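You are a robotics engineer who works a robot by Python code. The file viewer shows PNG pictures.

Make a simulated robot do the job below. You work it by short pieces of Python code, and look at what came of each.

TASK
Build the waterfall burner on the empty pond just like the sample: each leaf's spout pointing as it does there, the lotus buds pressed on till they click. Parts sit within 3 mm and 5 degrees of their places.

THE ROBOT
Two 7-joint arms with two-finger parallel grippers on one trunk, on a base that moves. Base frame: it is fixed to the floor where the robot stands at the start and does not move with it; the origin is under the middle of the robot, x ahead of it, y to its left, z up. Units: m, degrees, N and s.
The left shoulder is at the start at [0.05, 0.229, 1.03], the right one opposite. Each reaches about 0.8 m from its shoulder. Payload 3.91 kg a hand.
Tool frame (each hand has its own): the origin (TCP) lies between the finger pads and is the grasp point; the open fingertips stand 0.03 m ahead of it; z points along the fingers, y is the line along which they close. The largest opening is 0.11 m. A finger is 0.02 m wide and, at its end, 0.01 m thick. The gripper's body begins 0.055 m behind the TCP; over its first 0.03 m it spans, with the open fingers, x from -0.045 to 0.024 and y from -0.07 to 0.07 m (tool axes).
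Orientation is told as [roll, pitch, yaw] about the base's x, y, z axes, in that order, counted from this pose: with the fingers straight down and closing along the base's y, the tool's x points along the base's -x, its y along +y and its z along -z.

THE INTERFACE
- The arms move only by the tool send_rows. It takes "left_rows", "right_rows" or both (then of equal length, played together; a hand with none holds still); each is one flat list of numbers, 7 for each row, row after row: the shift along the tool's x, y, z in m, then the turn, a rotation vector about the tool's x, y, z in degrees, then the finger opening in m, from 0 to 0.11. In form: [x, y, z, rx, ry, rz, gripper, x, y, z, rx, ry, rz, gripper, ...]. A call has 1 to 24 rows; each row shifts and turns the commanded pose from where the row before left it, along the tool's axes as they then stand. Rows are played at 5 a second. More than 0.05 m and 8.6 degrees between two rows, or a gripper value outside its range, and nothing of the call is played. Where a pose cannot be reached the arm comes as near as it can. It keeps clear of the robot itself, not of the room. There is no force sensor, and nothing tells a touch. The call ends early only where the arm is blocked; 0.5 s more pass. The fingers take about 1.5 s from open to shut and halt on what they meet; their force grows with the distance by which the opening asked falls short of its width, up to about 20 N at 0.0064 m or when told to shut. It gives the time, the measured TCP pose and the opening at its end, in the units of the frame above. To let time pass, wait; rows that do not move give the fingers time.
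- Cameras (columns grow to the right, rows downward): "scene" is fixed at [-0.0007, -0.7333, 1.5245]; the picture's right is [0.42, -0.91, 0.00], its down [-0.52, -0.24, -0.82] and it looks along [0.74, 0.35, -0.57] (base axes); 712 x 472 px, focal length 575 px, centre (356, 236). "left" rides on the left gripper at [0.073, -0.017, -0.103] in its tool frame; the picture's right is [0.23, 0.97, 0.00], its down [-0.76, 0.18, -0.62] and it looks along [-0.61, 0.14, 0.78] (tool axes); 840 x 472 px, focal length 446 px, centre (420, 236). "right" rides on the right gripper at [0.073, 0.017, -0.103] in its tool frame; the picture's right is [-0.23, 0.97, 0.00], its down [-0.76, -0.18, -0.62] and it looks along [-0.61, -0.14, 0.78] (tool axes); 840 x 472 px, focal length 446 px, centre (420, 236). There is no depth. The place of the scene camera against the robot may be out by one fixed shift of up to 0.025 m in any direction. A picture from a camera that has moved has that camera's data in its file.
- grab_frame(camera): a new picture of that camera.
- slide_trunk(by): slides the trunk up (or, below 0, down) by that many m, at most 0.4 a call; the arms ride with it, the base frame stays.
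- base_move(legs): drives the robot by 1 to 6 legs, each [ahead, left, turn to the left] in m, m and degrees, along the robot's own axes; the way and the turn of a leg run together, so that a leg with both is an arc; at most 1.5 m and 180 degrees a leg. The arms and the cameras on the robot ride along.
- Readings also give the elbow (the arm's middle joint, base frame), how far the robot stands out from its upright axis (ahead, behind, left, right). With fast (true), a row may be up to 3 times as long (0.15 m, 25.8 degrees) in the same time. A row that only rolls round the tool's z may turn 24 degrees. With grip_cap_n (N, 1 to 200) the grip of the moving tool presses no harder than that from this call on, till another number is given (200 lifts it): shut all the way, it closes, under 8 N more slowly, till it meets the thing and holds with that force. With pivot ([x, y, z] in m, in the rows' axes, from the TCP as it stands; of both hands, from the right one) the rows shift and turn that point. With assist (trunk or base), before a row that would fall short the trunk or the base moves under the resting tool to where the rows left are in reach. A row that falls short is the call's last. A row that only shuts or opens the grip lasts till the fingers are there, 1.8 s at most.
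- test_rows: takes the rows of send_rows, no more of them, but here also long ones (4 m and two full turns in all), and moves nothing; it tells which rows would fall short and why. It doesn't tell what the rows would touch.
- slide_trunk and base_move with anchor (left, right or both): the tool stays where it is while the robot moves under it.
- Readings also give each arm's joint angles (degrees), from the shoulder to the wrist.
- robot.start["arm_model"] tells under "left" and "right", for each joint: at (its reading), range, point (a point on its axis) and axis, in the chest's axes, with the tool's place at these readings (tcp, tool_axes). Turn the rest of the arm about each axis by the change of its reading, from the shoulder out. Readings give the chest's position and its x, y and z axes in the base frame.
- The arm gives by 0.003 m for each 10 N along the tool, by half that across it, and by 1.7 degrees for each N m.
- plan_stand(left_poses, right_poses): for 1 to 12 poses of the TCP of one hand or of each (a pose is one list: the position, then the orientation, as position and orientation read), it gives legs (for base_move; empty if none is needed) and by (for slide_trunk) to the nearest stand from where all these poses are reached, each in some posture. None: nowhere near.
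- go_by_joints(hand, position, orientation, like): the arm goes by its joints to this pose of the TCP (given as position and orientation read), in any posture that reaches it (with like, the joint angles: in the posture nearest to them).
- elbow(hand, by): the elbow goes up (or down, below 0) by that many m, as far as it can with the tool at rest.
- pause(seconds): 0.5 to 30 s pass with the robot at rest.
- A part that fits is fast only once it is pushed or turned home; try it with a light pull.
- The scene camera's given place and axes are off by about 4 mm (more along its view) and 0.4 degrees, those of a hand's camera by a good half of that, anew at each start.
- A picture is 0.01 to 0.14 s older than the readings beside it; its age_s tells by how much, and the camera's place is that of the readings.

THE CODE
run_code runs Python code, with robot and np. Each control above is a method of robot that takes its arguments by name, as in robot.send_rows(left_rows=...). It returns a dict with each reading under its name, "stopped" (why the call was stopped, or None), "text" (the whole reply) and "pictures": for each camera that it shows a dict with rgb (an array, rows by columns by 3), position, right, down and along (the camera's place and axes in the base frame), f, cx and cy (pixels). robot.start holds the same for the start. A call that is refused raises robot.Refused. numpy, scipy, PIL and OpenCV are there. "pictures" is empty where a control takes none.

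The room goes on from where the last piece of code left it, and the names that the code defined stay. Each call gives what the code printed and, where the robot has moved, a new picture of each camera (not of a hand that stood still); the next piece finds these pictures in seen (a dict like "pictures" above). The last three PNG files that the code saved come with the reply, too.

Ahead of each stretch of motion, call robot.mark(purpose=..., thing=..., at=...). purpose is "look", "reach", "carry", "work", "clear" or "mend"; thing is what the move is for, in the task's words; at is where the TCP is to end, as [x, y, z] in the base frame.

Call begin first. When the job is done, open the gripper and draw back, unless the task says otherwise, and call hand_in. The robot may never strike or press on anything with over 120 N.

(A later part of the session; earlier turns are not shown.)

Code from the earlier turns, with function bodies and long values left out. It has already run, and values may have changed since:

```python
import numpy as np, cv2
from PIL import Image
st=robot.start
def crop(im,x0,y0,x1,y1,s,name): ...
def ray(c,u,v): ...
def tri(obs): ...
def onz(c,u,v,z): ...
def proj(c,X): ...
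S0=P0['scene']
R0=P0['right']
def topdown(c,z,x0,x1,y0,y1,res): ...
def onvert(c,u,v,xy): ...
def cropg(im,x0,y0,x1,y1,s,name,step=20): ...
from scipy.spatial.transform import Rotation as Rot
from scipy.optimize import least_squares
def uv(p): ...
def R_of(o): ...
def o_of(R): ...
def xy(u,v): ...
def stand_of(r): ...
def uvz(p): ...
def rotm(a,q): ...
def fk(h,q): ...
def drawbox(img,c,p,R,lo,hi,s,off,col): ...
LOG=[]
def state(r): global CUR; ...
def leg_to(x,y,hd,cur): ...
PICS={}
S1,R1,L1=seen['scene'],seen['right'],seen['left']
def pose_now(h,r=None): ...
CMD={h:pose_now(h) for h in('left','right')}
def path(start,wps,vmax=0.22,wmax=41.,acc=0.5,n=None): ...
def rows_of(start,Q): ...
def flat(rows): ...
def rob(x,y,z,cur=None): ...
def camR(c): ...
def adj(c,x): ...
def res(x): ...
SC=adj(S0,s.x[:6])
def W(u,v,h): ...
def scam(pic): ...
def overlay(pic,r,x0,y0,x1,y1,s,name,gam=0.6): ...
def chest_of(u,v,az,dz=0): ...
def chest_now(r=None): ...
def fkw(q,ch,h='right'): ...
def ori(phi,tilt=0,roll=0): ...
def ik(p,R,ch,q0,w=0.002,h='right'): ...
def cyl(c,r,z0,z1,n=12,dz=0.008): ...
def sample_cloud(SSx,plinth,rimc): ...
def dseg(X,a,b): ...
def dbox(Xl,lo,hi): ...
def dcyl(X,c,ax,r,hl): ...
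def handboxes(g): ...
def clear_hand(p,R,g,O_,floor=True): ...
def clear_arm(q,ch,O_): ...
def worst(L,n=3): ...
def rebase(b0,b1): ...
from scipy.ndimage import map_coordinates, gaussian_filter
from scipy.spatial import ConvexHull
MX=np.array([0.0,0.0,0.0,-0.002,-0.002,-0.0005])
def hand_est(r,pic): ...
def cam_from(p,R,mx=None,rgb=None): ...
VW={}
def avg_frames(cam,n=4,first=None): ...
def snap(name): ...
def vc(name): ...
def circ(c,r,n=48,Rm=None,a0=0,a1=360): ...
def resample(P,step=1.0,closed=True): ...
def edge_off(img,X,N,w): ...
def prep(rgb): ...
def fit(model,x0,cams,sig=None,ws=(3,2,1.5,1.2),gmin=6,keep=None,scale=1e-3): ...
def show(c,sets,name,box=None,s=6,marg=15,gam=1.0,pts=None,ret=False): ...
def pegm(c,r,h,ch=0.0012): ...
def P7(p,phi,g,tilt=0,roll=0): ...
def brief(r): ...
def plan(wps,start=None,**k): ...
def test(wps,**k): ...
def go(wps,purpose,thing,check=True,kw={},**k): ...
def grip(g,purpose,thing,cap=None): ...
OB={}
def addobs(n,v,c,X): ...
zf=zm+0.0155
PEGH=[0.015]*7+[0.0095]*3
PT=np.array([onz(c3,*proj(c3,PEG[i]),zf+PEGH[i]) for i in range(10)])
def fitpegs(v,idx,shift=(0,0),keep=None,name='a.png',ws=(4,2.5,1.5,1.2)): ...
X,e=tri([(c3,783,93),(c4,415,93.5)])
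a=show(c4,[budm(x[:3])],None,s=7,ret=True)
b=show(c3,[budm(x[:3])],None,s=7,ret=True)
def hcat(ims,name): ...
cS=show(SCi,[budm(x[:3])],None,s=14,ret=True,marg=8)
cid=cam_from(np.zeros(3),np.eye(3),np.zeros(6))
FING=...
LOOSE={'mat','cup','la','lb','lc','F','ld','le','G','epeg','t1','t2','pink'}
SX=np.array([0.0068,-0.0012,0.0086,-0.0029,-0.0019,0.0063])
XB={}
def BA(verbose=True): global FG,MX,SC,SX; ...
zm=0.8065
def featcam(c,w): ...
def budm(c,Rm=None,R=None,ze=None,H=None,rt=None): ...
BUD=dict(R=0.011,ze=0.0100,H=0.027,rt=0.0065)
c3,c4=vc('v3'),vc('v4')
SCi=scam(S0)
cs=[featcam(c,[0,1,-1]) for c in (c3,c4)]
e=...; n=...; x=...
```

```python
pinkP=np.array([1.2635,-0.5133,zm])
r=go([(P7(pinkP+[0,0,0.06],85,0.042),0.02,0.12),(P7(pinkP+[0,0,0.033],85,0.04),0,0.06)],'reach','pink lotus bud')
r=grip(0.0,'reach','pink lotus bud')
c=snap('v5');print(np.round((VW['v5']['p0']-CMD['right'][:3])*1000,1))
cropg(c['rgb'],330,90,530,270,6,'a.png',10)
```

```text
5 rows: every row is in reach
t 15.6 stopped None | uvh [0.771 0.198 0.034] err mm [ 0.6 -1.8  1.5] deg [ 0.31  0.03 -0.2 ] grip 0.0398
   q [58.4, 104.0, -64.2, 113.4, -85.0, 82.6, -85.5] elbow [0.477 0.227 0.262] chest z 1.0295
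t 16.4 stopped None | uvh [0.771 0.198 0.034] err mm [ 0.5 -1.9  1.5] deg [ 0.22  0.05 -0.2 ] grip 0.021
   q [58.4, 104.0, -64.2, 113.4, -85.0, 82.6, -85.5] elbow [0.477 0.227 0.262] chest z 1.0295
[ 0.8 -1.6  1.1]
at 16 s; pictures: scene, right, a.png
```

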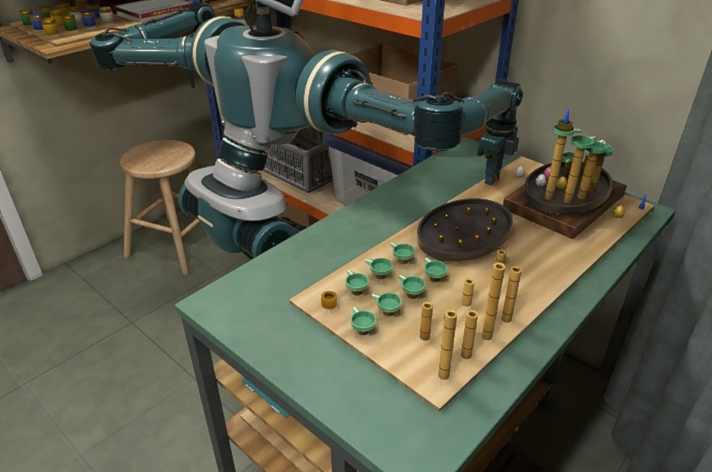

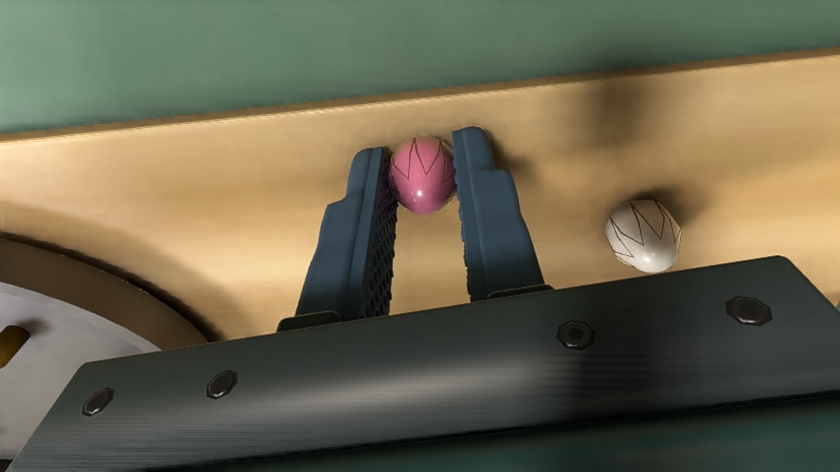

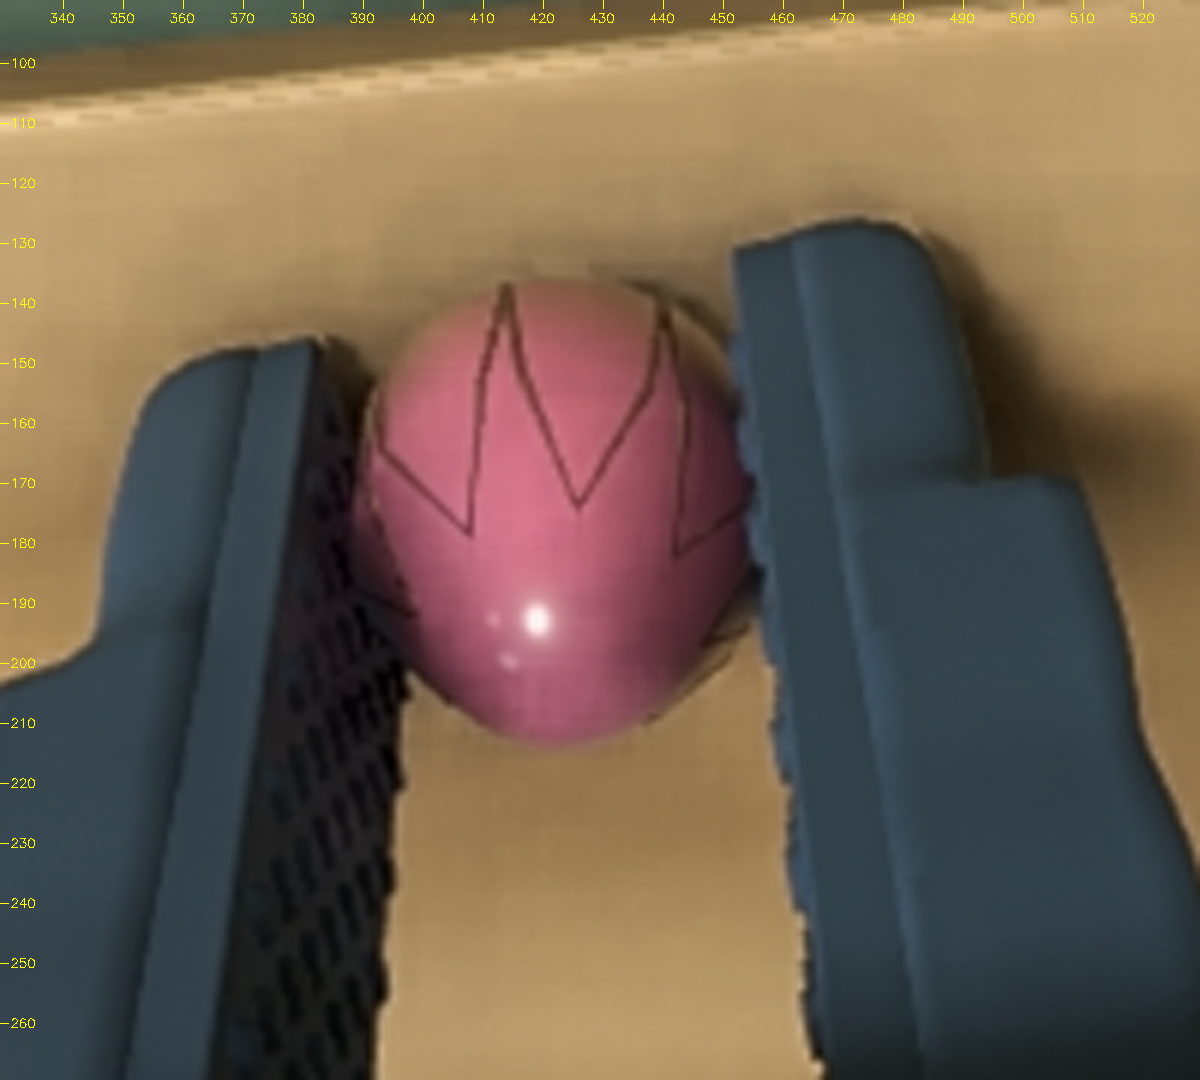

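```python
BUD=dict(R=0.0112,ze=0.0105,H=0.0285,rt=0.0075)
def fitbud(v,X0,w,name='a.png',gmin=3,ends=False):
    c=vc(v)
    keep=(lambda ci,k,X,N:np.abs(N[:,1])>0.45) if ends else None
    x,e,n=fit(lambda x:[budm([x[0],x[1],X0[2]],None,x[2])],[X0[0],X0[1],BUD['R']],featcam(c,w),sig=[.01,.01,.0005],gmin=gmin,keep=keep,ws=(5,3,2,1.5))
    X=np.r_[x[:2],X0[2]];print('bud',np.round(X,4),'d',np.round((X-X0)*1000,1),'R',round(x[2]*1000,2),round(e,2),n);show(c,[budm(X,None,x[2])],name);return X
X=fitbud('v5',pinkP,[0,1,-1],ends=True)
def intool(v,X):return VW[v]['R'].T@(X-VW[v]['p'])
inh=intool('v5',X);print('in hand',np.round(inh*1000,1))
p=CMD['right'][:3].copy();Rh=R_of(ori(85))
hov=PT[8]+[0,0,0.02]-Rh@inh
r=go([(P7(p+[0,0,0.065],85,0),0.04,0.15),(P7(hov+[0,0,0.02],85,0),0.02),(P7(hov,85,0),0,0.1)],'carry','pink lotus bud')
c=snap('v6');print(np.round((VW['v6']['p0']-CMD['right'][:3])*1000,1))
cropg(c['rgb'],330,90,530,270,6,'b.png',10)
```

```text
bud [ 1.2643 -0.5143  0.8065] d [ 0.8 -1.   0. ] R 11.22 0.24 118
in hand [ 0.5  0.  34.1]
9 rows: every row is in reach
t 18.8 stopped None | uvh [0.547 0.219 0.08 ] err mm [0.9 0.6 0.2] deg [ 0.17 -0.14 -0.  ] grip 0.021
   q [93.2, 146.7, -80.4, 128.4, -84.8, 100.6, -114.3] elbow [0.273 0.104 0.211] chest z 1.03
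[ 0.9  0.1 -0.6]
at 19 s; pictures: scene, right, a.png, b.png
```

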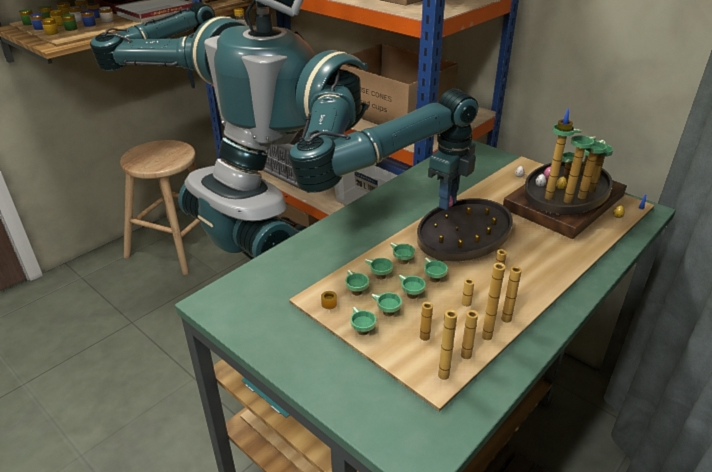

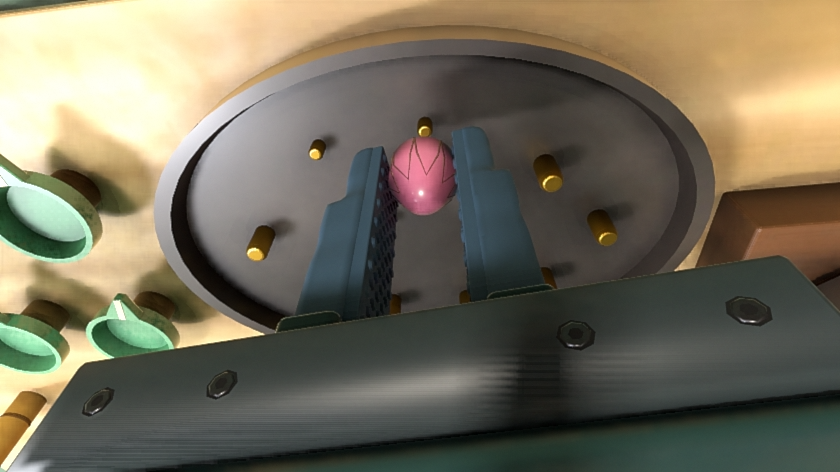

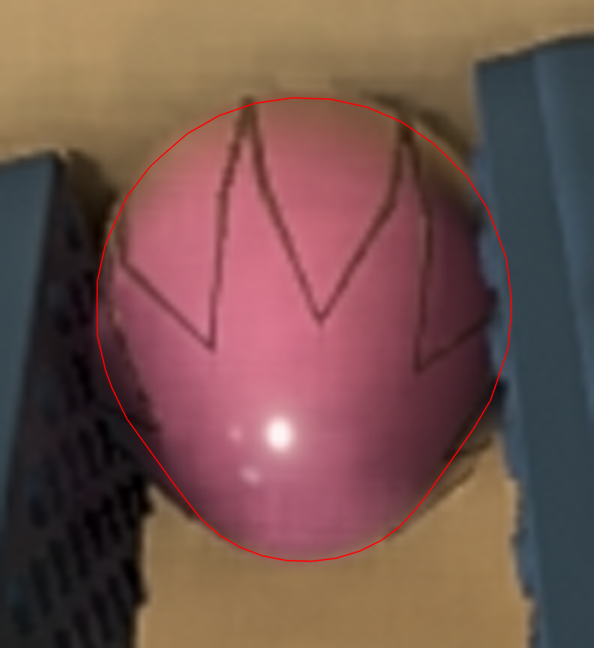

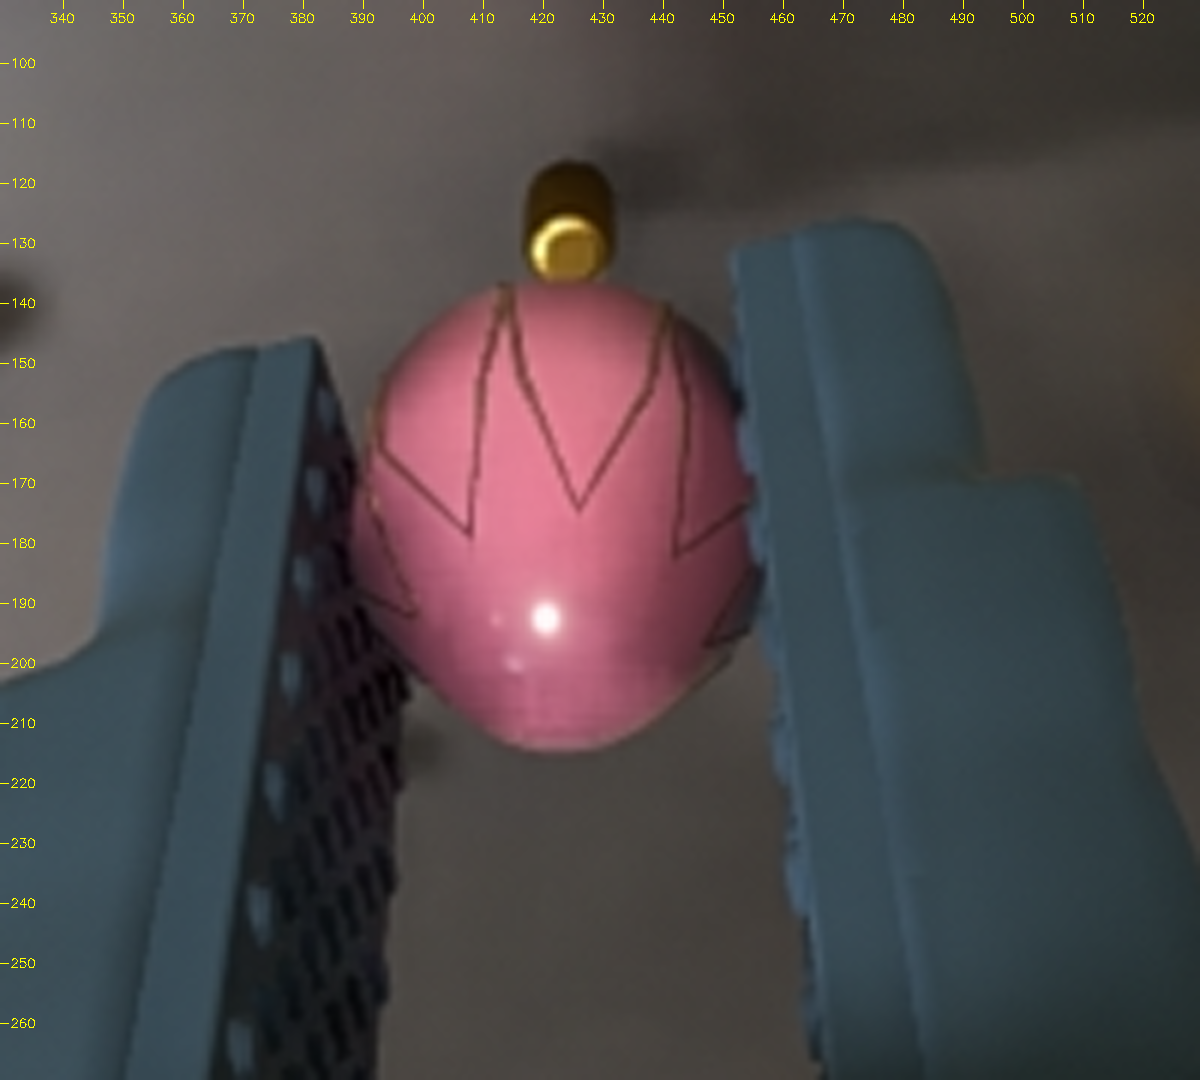

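```python
_=fitpegs('v6',[0,5,6,7,8])
BA()
def pinobs(v,i):
    c=vc(v);return onz(c,*OB['peg%d'%i][v],PT[i][2]-PEGH[i]/2)
Xb=VW['v6']['p']+VW['v6']['R']@inh
Xb=fitbud('v6',Xb,[1,-1,0],'b.png',ends=True)
print('in hand',np.round(intool('v6',Xb)*1000,2))
print('pin',np.round(PT[8],4),np.round(pinobs('v6',8),4),'offset mm',np.round((PT[8]-Xb)*1000,2))
print(np.linalg.norm(np.diff(PT[:7,:2],axis=0),axis=1))
```

```text
v6 0 d mm [ 0.85 -0.41] [ 4.6  15.49] 0.11 100
v6 5 d mm [ 1.13 -0.95] [ 4.62 15.77] 0.21 104
v6 6 d mm [ 1.09 -0.57] [ 4.61 15.5 ] 0.17 106
v6 7 d mm [ 2.13 -0.11] [2.74 7.63] 0.15 57
v6 8 d mm [ 1.43 -0.02] [2.31 9.14] 0.44 54
cost 11.5 mount [-1.42 -0.46  1.14 -0.01  0.89  0.19] sd [0.37 0.51 1.11 2.17 2.04 1.42] fing [ 1.25 -0.12 -0.41] pegmid 0.8301 0.0011
{'v0': [0.3, 0.1, 0.2], 'v1': [-0.0, 0.1, 0.1], 'v2': [0.1, 0.2, 0.0], 'v3': [0.1, -0.1, 0.0], 'v4': [0.3, -0.1, -0.1], 'v6': [-0.6, 0.2, 0.0]}
bud [ 1.0426 -0.4665  0.8516] d [-0.4  0.   0. ] R 11.24 0.38 159
in hand [ 0.39 -0.33 34.13]
pin [ 1.043  -0.4678  0.8303] [ 1.043  -0.4677  0.8256] offset mm [  0.4   -1.22 -21.24]
[0.04007358 0.04012249 0.04022348 0.0400289  0.03995566 0.04016901]
at 19 s; pictures: a.png, b.png
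```

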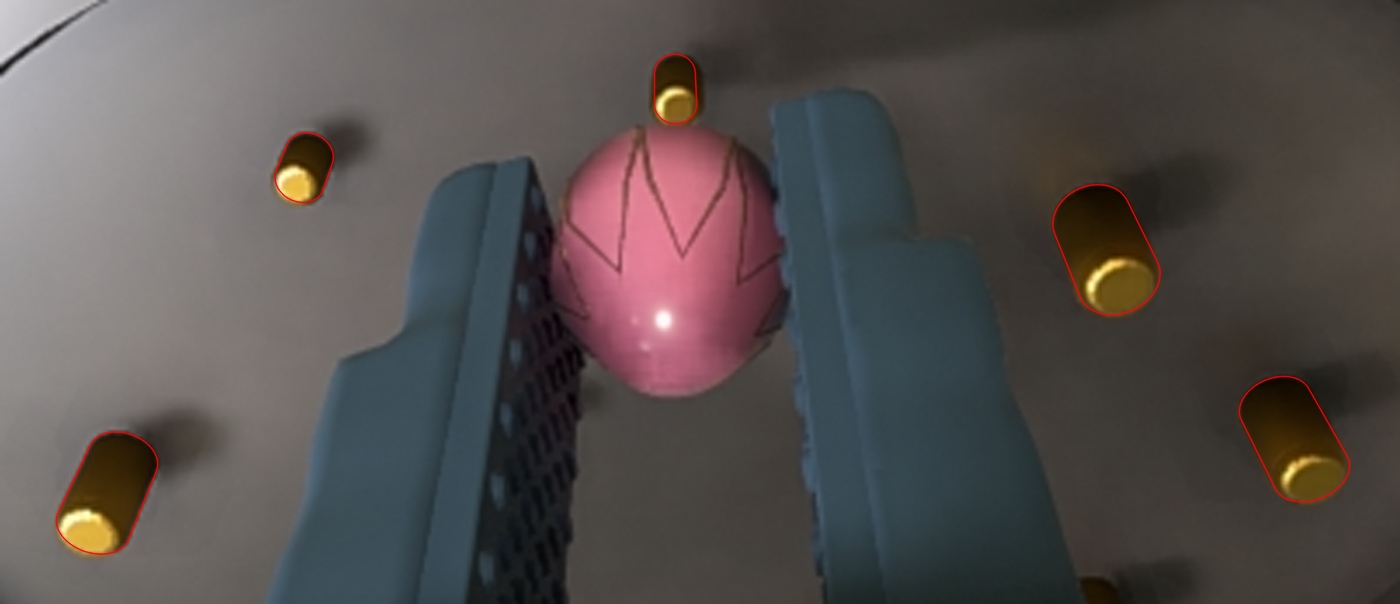

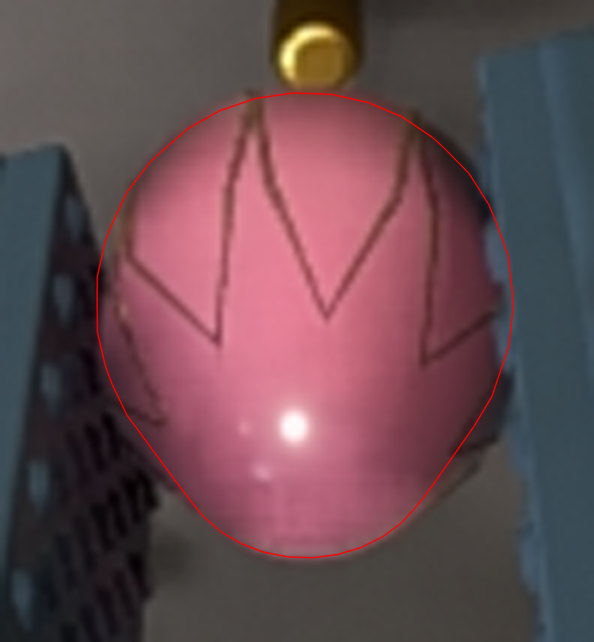

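```python
PEGH=[0.0155]*7+[0.0095]*3;PEGR=[0.0046]*7+[0.0024]*3
def fitpegs(v,idx,shift=(0,0),keep=None,name='a.png',ws=(2.5,1.5,1.2),search=True):
    c=vc(v);sets=[];out={};im=prep(c['rgb']);c['_f']=im
    yel=gaussian_filter((c['rgb'][...,0].astype(np.float32)-c['rgb'][...,2])/(c['rgb'][...,0].astype(np.float32)+c['rgb'][...,2]+20),0.7)
    for i in idx:
        P=PT[i].copy();P[:2]+=shift
        if search:
            q=proj(c,pegm(P,PEGR[i],PEGH[i]));Xc,N=resample(q[ConvexHull(q).vertices]);best=(-9,0,0)
            for dx in np.arange(-6,6.1,0.5):
                for dy in np.arange(-6,6.1,0.5):
                    a=Xc+[dx,dy]-1.5*N;b=Xc+[dx,dy]+1.5*N
                    sc=np.mean(map_coordinates(yel,a.T[::-1],order=1)-map_coordinates(yel,b.T[::-1],order=1))
                    if sc>best[0]:best=(sc,dx,dy)
            P=onz(c,*(proj(c,P)+best[1:]),P[2])
        x,e,n=fit(lambda x:[pegm([x[0],x[1],P[2]],x[2],x[3])],[P[0],P[1],PEGR[i],PEGH[i]],c,sig=[.01,.01,.0001,.0003],keep=keep,ws=ws)
        X=np.r_[x[:2],P[2]];sets.append(pegm(X,x[2],x[3]));out[i]=X
        addobs('peg%d'%i,v,c,X-[0,0,x[3]/2]);print(v,i,'d mm',np.round((X-PT[i])[:2]*1000,2),np.round(x[2:]*1000,2),round(e,2),n)
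    if name:show(c,sets,name)
    return out
_=fitpegs('v3',range(10),name='b.png');_=fitpegs('v4',[3,4,5,6],name=None);_=fitpegs('v6',[0,5,6,7,8])
BA();print(np.round(PT,4))
Xb=fitbud('v6',VW['v6']['p']+VW['v6']['R']@inh,[1,-1,0],'c.png',ends=True);print('offset mm',np.round((PT[8]-Xb)*1000,2))
```

```text
v3 0 d mm [-0.06 -0.15] [ 4.54 15.39] 0.19 63
v3 1 d mm [-0.09 -0.19] [ 4.52 15.46] 0.1 59
v3 2 d mm [-0.03 -0.2 ] [ 4.57 15.48] 0.15 58
v3 3 d mm [-0.07 -0.24] [ 4.58 15.49] 0.15 57
v3 4 d mm [ 0.1  -0.26] [ 4.54 15.5 ] 0.16 57
v3 5 d mm [ 0.12 -0.16] [ 4.55 15.48] 0.14 60
v3 6 d mm [ 0.01 -0.1 ] [ 4.49 15.48] 0.2 62
v3 7 d mm [-0.09  0.11] [2.35 9.49] 0.26 34
v3 8 d mm [ 0.01 -0.12] [2.37 9.48] 0.27 34
v3 9 d mm [ 0.05 -0.01] [2.39 9.49] 0.18 33
v4 3 d mm [-0.52 -0.21] [ 4.6  15.75] 0.1 85
v4 4 d mm [-0.51 -0.22] [ 4.61 15.66] 0.11 84
v4 5 d mm [-0.35 -0.12] [ 4.62 15.55] 0.1 88
v4 6 d mm [-0.31 -0.13] [ 4.57 15.55] 0.1 98
v6 0 d mm [-0.21 -0.13] [ 4.6  15.51] 0.11 100
v6 5 d mm [ 0.04 -0.34] [ 4.62 15.6 ] 0.2 104
v6 6 d mm [ 0.   -0.15] [ 4.6  15.51] 0.18 106
v6 7 d mm [ 0.16 -0.03] [2.51 9.19] 0.46 57
v6 8 d mm [0.11 0.04] [2.39 9.41] 0.48 56
cost 11.6 mount [-1.44 -0.47  1.12 -0.11  1.03  0.24] sd [0.37 0.51 1.11 2.17 2.04 1.42] fing [ 1.25 -0.12 -0.41] pegmid 0.8301 0.0011
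{'v0': [0.3, 0.0, 0.2], 'v1': [-0.0, 0.1, 0.1], 'v2': [0.1, 0.2, 0.0], 'v3': [0.1, -0.1, -0.0], 'v4': [0.3, -0.1, -0.1], 'v6': [-0.6, 0.2, 0.0]}
[[ 0.9522 -0.4844  0.8378]
 [ 0.9543 -0.5245  0.8378]
 [ 0.9847 -0.5507  0.8378]
 [ 1.0222 -0.5653  0.8378]
 [ 1.0622 -0.5671  0.8379]
 [ 1.0945 -0.5437  0.8379]
 [ 1.0805 -0.506   0.8378]
 [ 1.0001 -0.4577  0.8302]
 [ 1.0431 -0.4678  0.8302]
 [ 1.0075 -0.502   0.8302]]
bud [ 1.0426 -0.4666  0.8516] d [-0.4 -0.   0. ] R 11.29 0.36 158
offset mm [  0.48  -1.28 -21.37]
at 19 s; pictures: b.png, a.png, c.png
```

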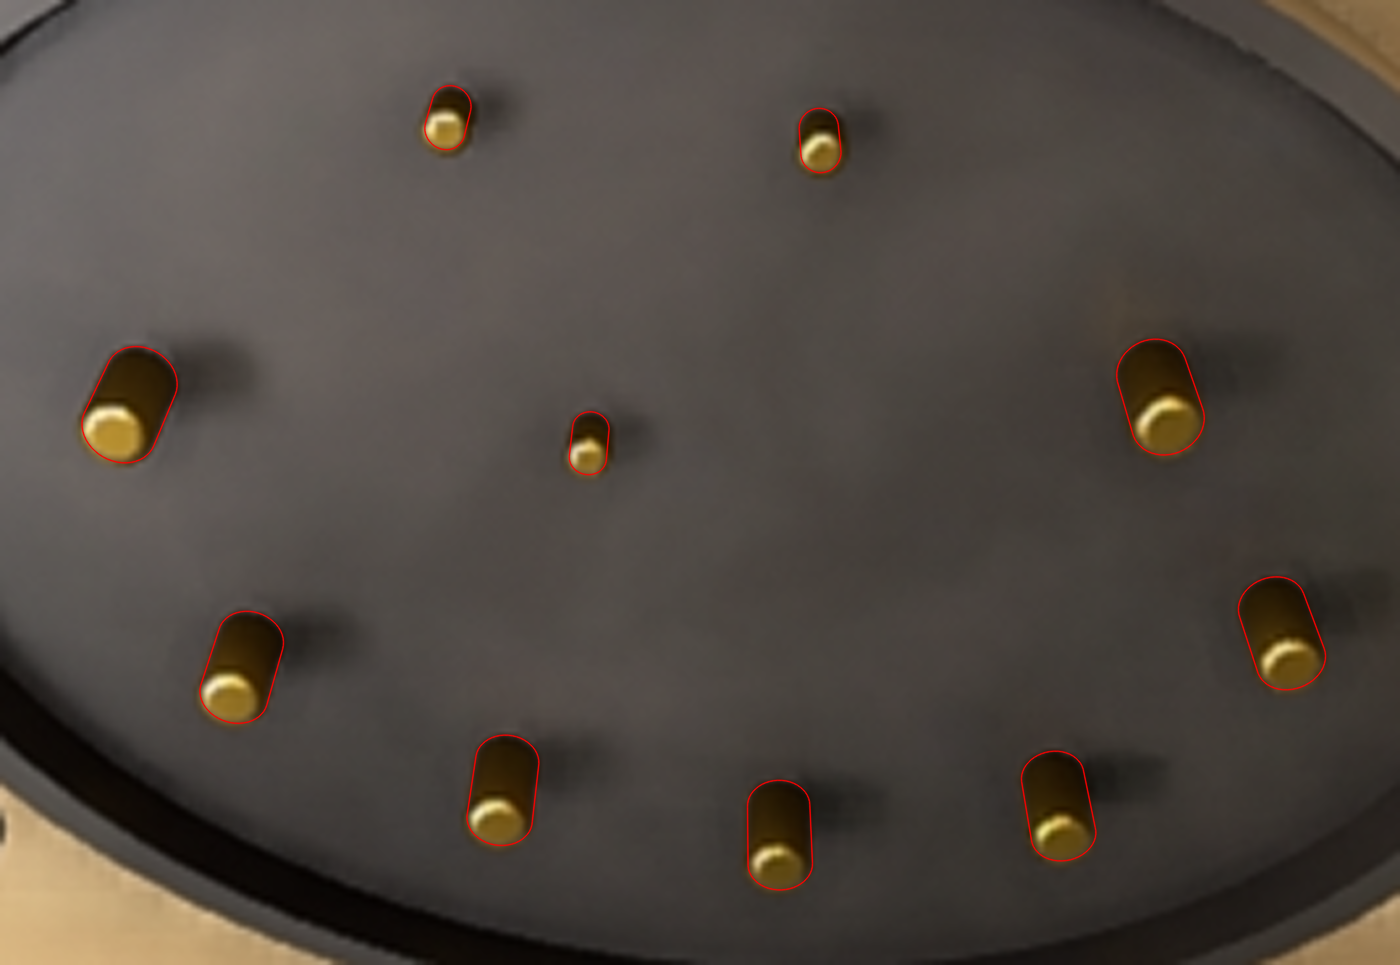

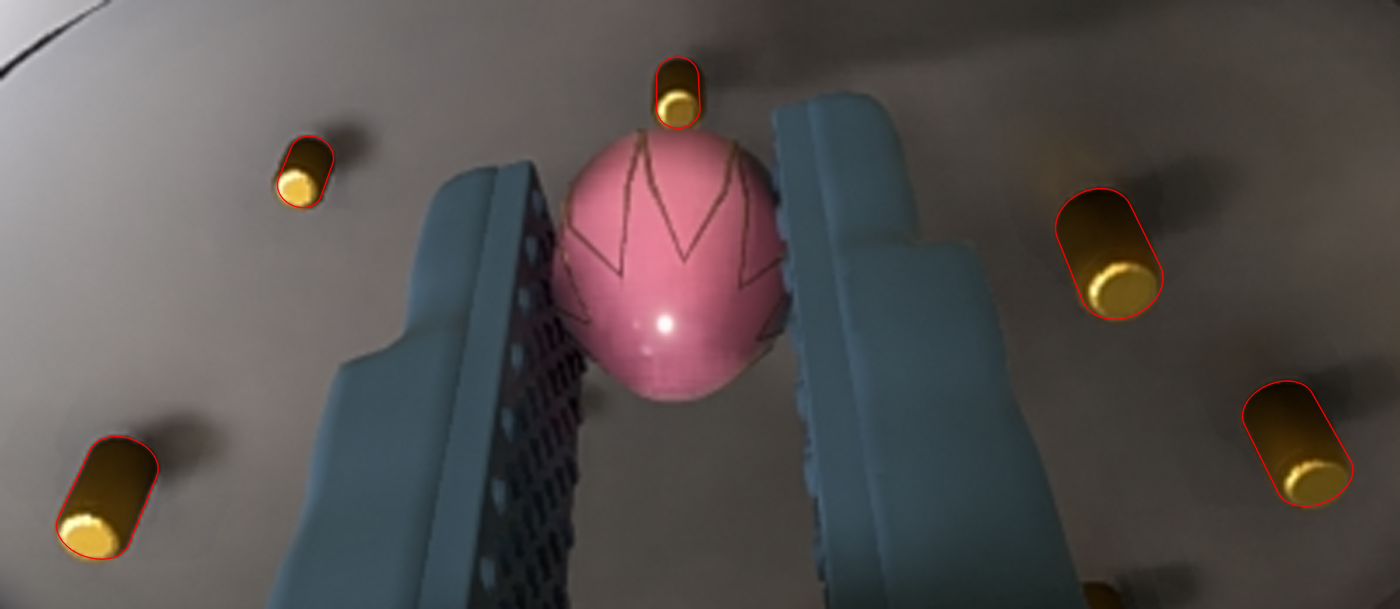

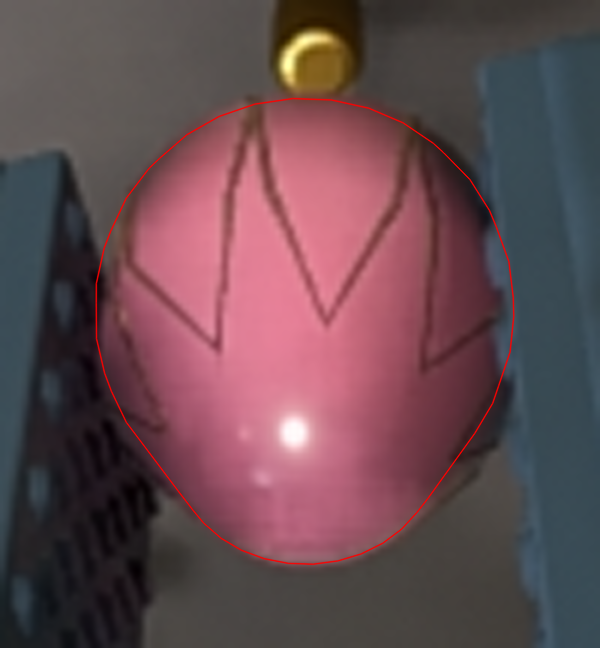

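```python
PEGH=[0.016]*7+[0.0082]*3;PEGR=[0.0046]*7+[0.0025]*3
inh=np.array([0.00045,-0.0002,0.0341])
def rel(d,g=None):
    q=CMD['right'].copy();q[:3]+=d
    if g is not None:q[6]=g
    return q
def locate(v,idx,name='a.png'):
    """refine the view's pose from pegs of known place"""
    fitpegs(v,idx,name=name);w=VW[v]
    def f(e):
        c=cam_from(w['p0']+e[:3],w['R0']@Rot.from_rotvec(e[3:]).as_matrix())
        return np.concatenate([e[:3]/0.00045,e[3:]/0.0011]+[(proj(c,XB['peg%d'%i])-OB['peg%d'%i][v])/0.3 for i in idx])
    s_=least_squares(f,np.zeros(6),x_scale=1e-3,loss='soft_l1',f_scale=2.);e=s_.x
    w['p']=w['p0']+e[:3];w['R']=w['R0']@Rot.from_rotvec(e[3:]).as_matrix();print('pose corr mm',np.round(e[:3]*1000,2),'cost',round(s_.cost,1),'track err',np.round((w['p']-w['cmd'][:3])*1000,1))
r=go([(rel([0.0005,-0.0010,-0.0195]),0,0.06)],'carry','pink lotus bud')
c=snap('v7');locate('v7',[0,5,6,7])
Xb=VW['v7']['p']+VW['v7']['R']@inh;print('offset mm',np.round((PT[8]-Xb)*1000,2))
```

```text
3 rows: every row is in reach
t 19.8 stopped None | uvh [0.547 0.22  0.059] err mm [ 0.4  0.6 -1.2] deg [ 0.17 -0.14 -0.  ] grip 0.021
   q [100.0, 146.7, -85.6, 128.9, -90.2, 102.9, -114.4] elbow [0.276 0.1   0.186] chest z 1.0317
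v7 0 d mm [-0.1  -0.22] [ 4.58 15.83] 0.14 113
v7 5 d mm [-0.4  -0.23] [ 4.6  15.96] 0.18 117
v7 6 d mm [-0.35 -0.19] [ 4.58 15.91] 0.24 120
v7 7 d mm [ 0.19 -0.  ] [2.75 8.02] 0.24 65
pose corr mm [0.35 0.38 0.37] cost 1.4 track err [ 0.8  1.  -0.9]
offset mm [-0.66 -1.04 -1.52]
at 20 s; pictures: scene, right, a.png
```

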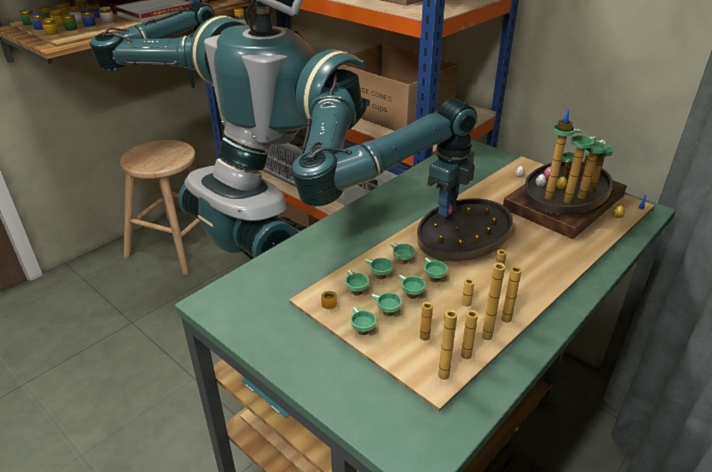

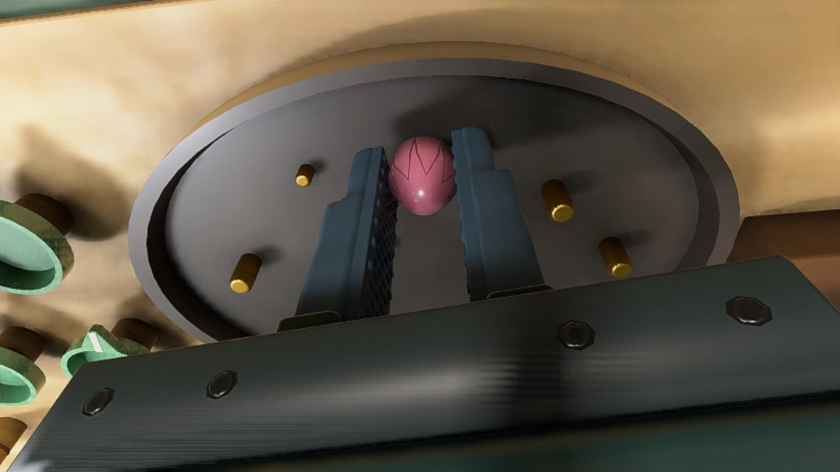

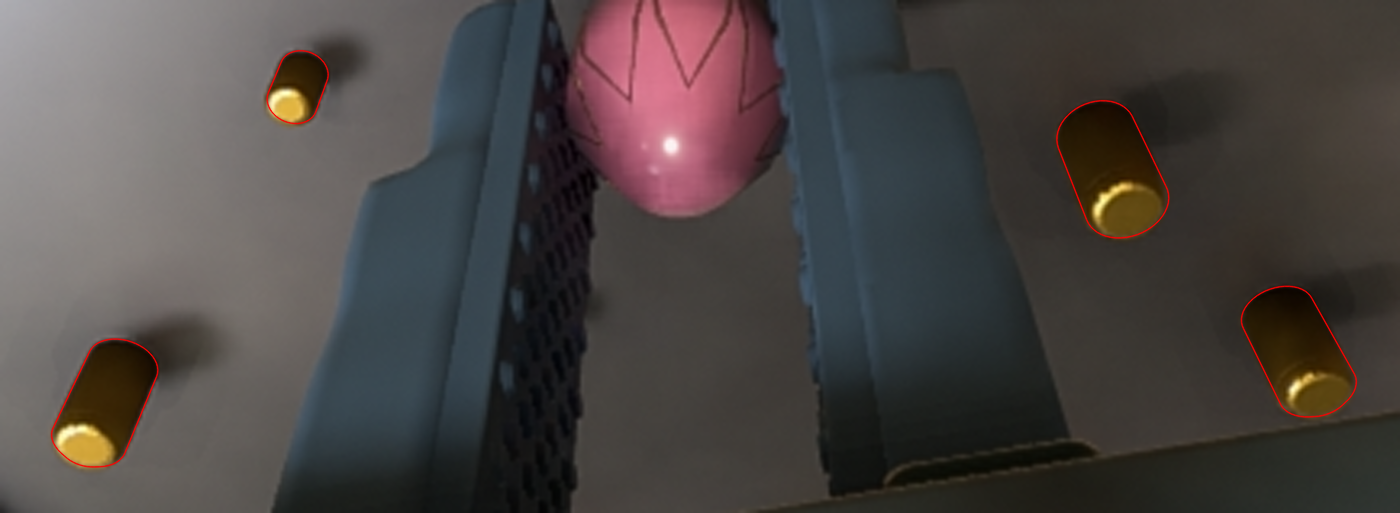

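```python
def petal(v,name='b.png'):cropg(VW[v]['rgb'],350,100,500,240,6,name,10)
def shiftpx(va,vb,box=(398,145,448,200)):
    x0,y0,x1,y1=box
    def f(v):
        g=VW[v]['rgb'].astype(np.float32).mean(2);return (g/(gaussian_filter(g,3)+5)).astype(np.float32)
    A,B=f(va),f(vb);m=cv2.matchTemplate(B[y0-20:y1+20,x0-20:x1+20],A[y0:y1,x0:x1],cv2.TM_CCOEFF_NORMED);j,i=np.unravel_index(m.argmax(),m.shape)
    sub=lambda a,b,c:0.5*(a-c)/(a-2*b+c)
    try:return np.round([i-20+sub(*m[j,i-1:i+2]),j-20+sub(*m[j-1:j+2,i])],2),round(float(m.max()),2)
    except Exception:return (i-20,j-20),float(m.max())
r=go([(rel([-0.0006,-0.0009,-0.0005]),0,0.02),(rel([-0.0006,-0.0009,-0.0055]),0,0.02)],'work','pink lotus bud')
c=snap('v8');locate('v8',[0,5,6,7])
Xb=VW['v8']['p']+VW['v8']['R']@inh;print('offset mm',np.round((PT[8]-Xb)*1000,2),'bottom',Xb[2],shiftpx('v6','v8'))
```

```text
2 rows: every row is in reach
t 20.5 stopped None | uvh [0.547 0.223 0.054] err mm [ 0.6 -0.9 -0.3] deg [ 0.1  -0.02 -0.1 ] grip 0.021
   q [100.3, 146.5, -86.1, 128.5, -90.6, 102.8, -114.7] elbow [0.281 0.105 0.181] chest z 1.0283
v8 0 d mm [-1.21 -0.4 ] [ 4.61 15.87] 0.12 117
v8 5 d mm [-0.82  0.41] [ 4.6  15.04] 0.16 118
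v8 6 d mm [-0.73 -0.36] [ 4.6  15.95] 0.22 124
v8 7 d mm [-0.53  0.01] [2.77 8.08] 0.23 68
pose corr mm [ 0.76  0.14 -0.08] cost 3.5 track err [ 1.4 -0.2 -0.1]
offset mm [-0.63  1.2   3.21] bottom 0.8270338903700662 (array([-0.  , -0.01]), 0.98)
at 21 s; pictures: scene, right, a.png
```

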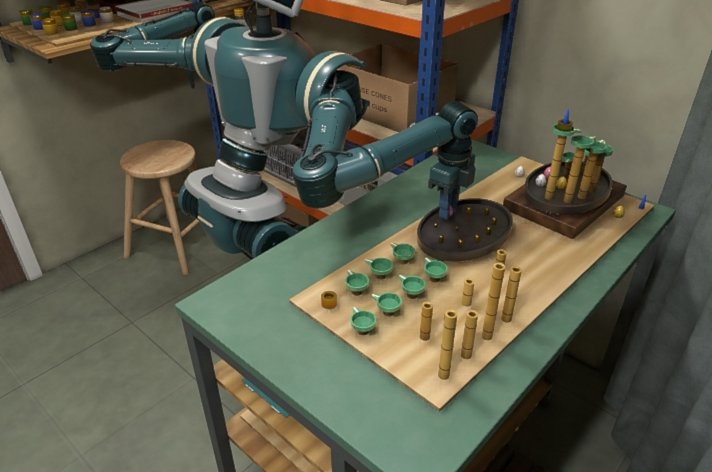

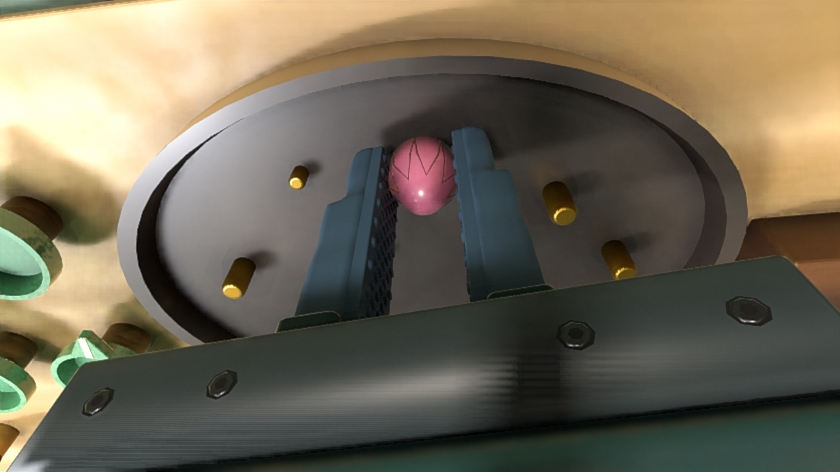

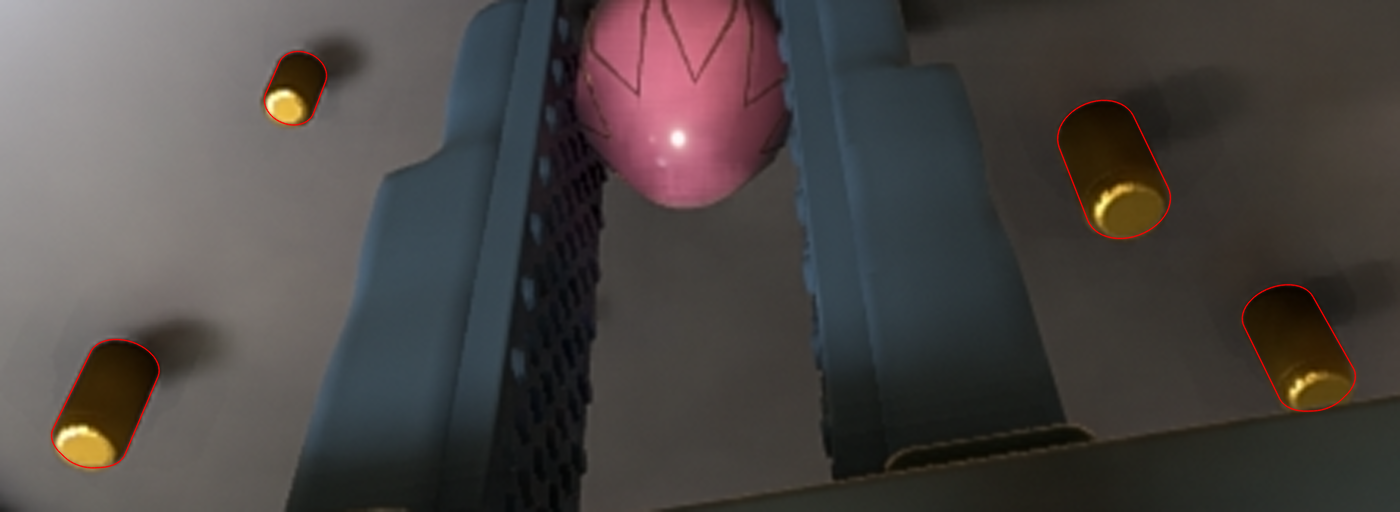

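```python
r=go([(rel([-0.0004,0.0006,-0.009]),0,0.02)],'work','pink lotus bud')
c=snap('v9');locate('v9',[0,6,7])
Xb=VW['v9']['p']+VW['v9']['R']@inh;print('offset mm',np.round((PT[8]-Xb)*1000,2),'bottom',Xb[2],shiftpx('v6','v9'));petal('v9')
```

```text
3 rows: every row is in reach
t 22.0 stopped None | uvh [0.547 0.221 0.048] err mm [0.9 0.4 2.3] deg [ 0.26  0.25 -0.1 ] grip 0.021
   q [109.1, 146.6, -89.1, 128.7, -95.4, 109.2, -115.2] elbow [0.29  0.105 0.141] chest z 1.031
v9 0 d mm [-1.93 -1.  ] [ 4.66 16.04] 0.13 121
v9 6 d mm [-0.4 -1.3] [ 4.71 16.01] 0.19 131
v9 7 d mm [-0.76 -0.3 ] [2.81 8.08] 0.19 71
pose corr mm [ 0.47  0.09 -1.16] cost 3.3 track err [1.4 0.5 1.6]
offset mm [-0.06 -0.25 10.47] bottom 0.8197724554838169 (array([-0.03, -0.02]), 0.96)
at 22 s; pictures: scene, right, a.png, b.png
```

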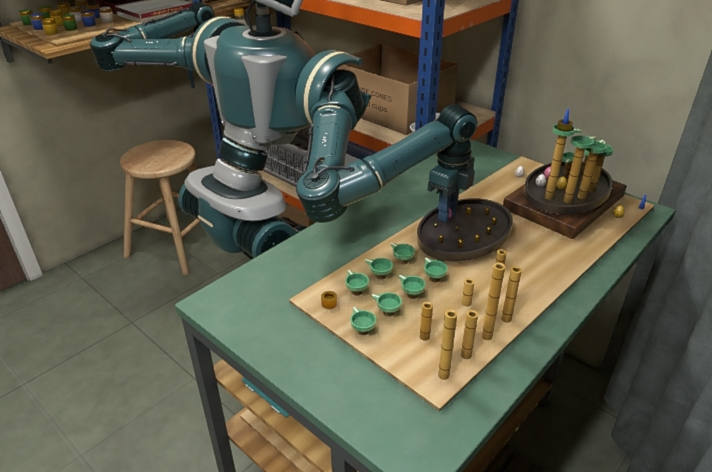

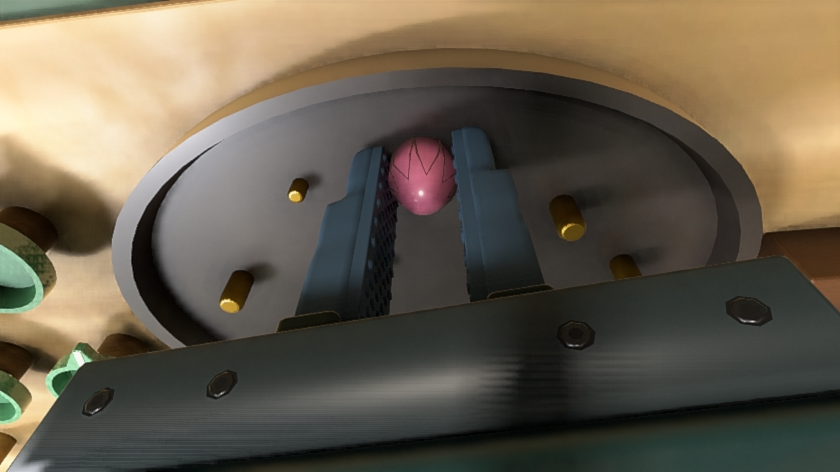

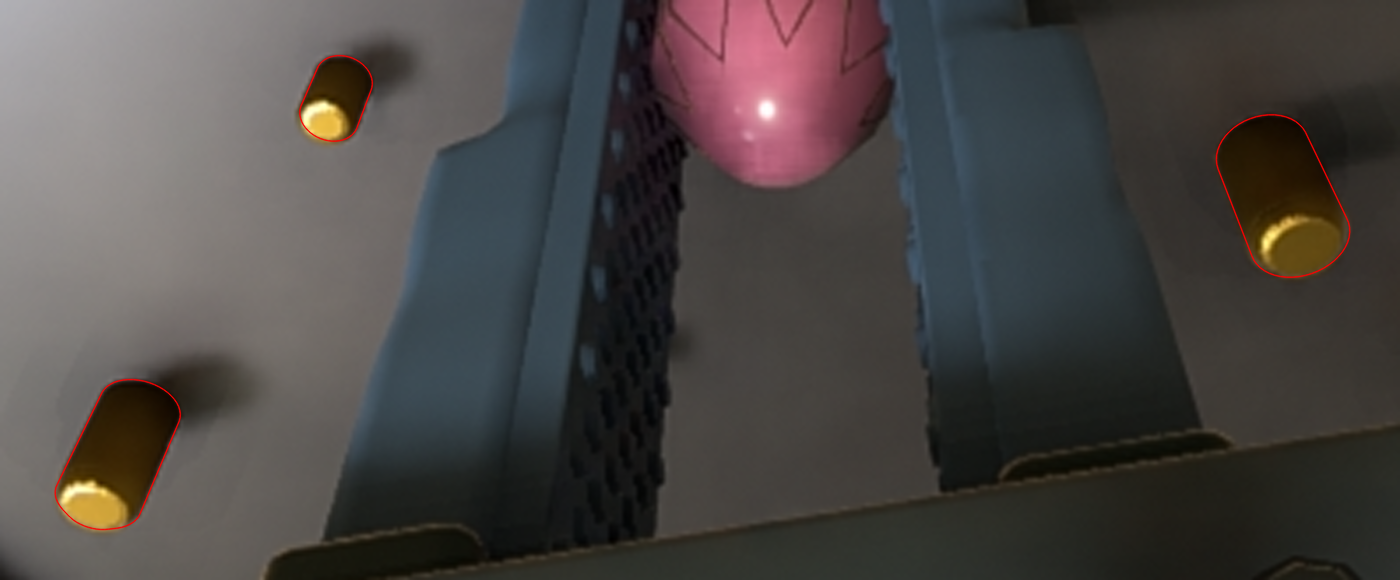

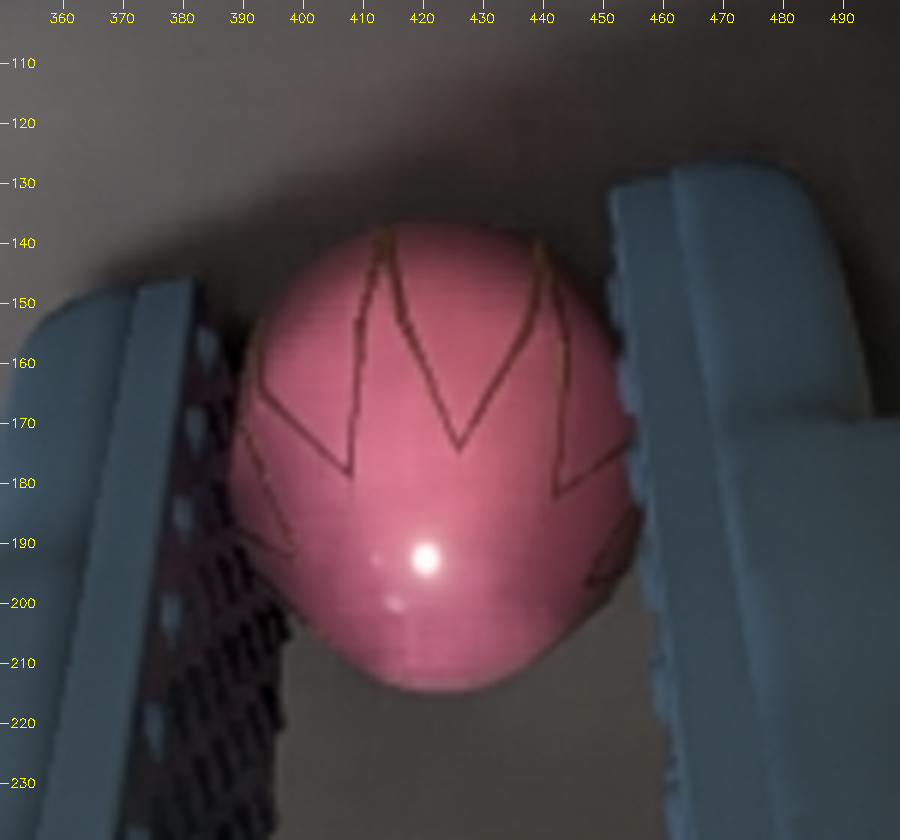

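```python
r=go([(rel([0,0,-0.003]),0,0.02)],'work','pink lotus bud')
c=snap('v10');locate('v10',[0,6,7])
Xb=VW['v10']['p']+VW['v10']['R']@inh;print('offset mm',np.round((PT[8]-Xb)*1000,2),'bottom',Xb[2],shiftpx('v6','v10'))
for i in (0,6,7):print(OB['peg%d'%i]['v10']-OB['peg%d'%i]['v9'])
```

```text
1 rows: right hand would fall short: row 1 (row 1: joint 2 at its end (1 is at the shoulder); short by 0.004 m and 0.0 degrees; another posture of the arm reaches the last pose; with assist the robot looks for a place from which the rows are in reach)
Traceback (most recent call last):
  File "code40", line 2, in <module>
    r=go([(rel([0,0,-0.003]),0,0.02)],'work','pink lotus bud')
  File "code28", line 17, in go
    if check and not test(wps,**k):raise RuntimeError('not in reach')
                                   ^^^^^^^^^^^^^^^^^^^^^^^^^^^^^^^^^^
RuntimeError: not in reach
at 22 s; pictures: scene
```

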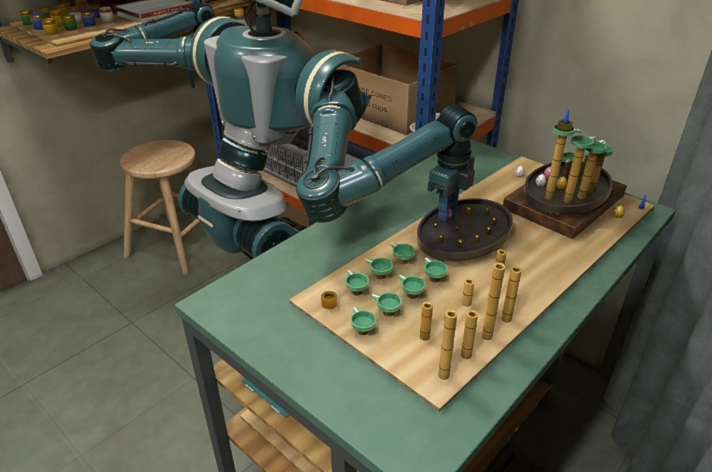

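```python
def trunk(by,purpose,thing,anchor=None):
    at=CMD['right'][:3]+[0,0,0 if anchor else by]
    robot.mark(purpose=purpose,thing=thing,at=[round(float(x),4) for x in at])
    r=state(robot.slide_trunk(by=by,**({'anchor':anchor} if anchor else {})))
    CMD['right'][:3]=at;CMD['left'][2]+=by;brief(r);return r
r=trunk(-0.0035,'work','pink lotus bud')
c=snap('v10');locate('v10',[0,6,7])
Xb=VW['v10']['p']+VW['v10']['R']@inh;print('offset mm',np.round((PT[8]-Xb)*1000,2),'bottom',Xb[2],shiftpx('v6','v10'))
for i in (0,6,7):print(OB['peg%d'%i]['v10']-OB['peg%d'%i]['v9'])
```

```text
t 22.7 stopped None | uvh [0.547 0.221 0.048] err mm [0.9 0.5 5.6] deg [0.14 0.17 0.  ] grip 0.021
   q [109.0, 146.7, -89.2, 128.7, -95.6, 109.0, -115.1] elbow [0.287 0.108 0.145] chest z 1.031
v10 0 d mm [-0.82 -0.65] [ 4.61 15.98] 0.1 121
v10 6 d mm [ 0.08 -0.64] [ 4.68 15.97] 0.23 131
v10 7 d mm [-0.07 -0.  ] [2.79 8.05] 0.22 71
pose corr mm [ 0.03  0.02 -0.58] cost 1.5 track err [1.3 0.6 4.9]
offset mm [-0.02 -0.28 10.7 ] bottom 0.8195423088418922 (array([-0.12,  0.52]), 0.89)
[0.12208532 0.33915248]
[0.26096359 0.1976038 ]
[-0.19913572  0.46545445]
at 23 s; pictures: scene, left, a.png
```

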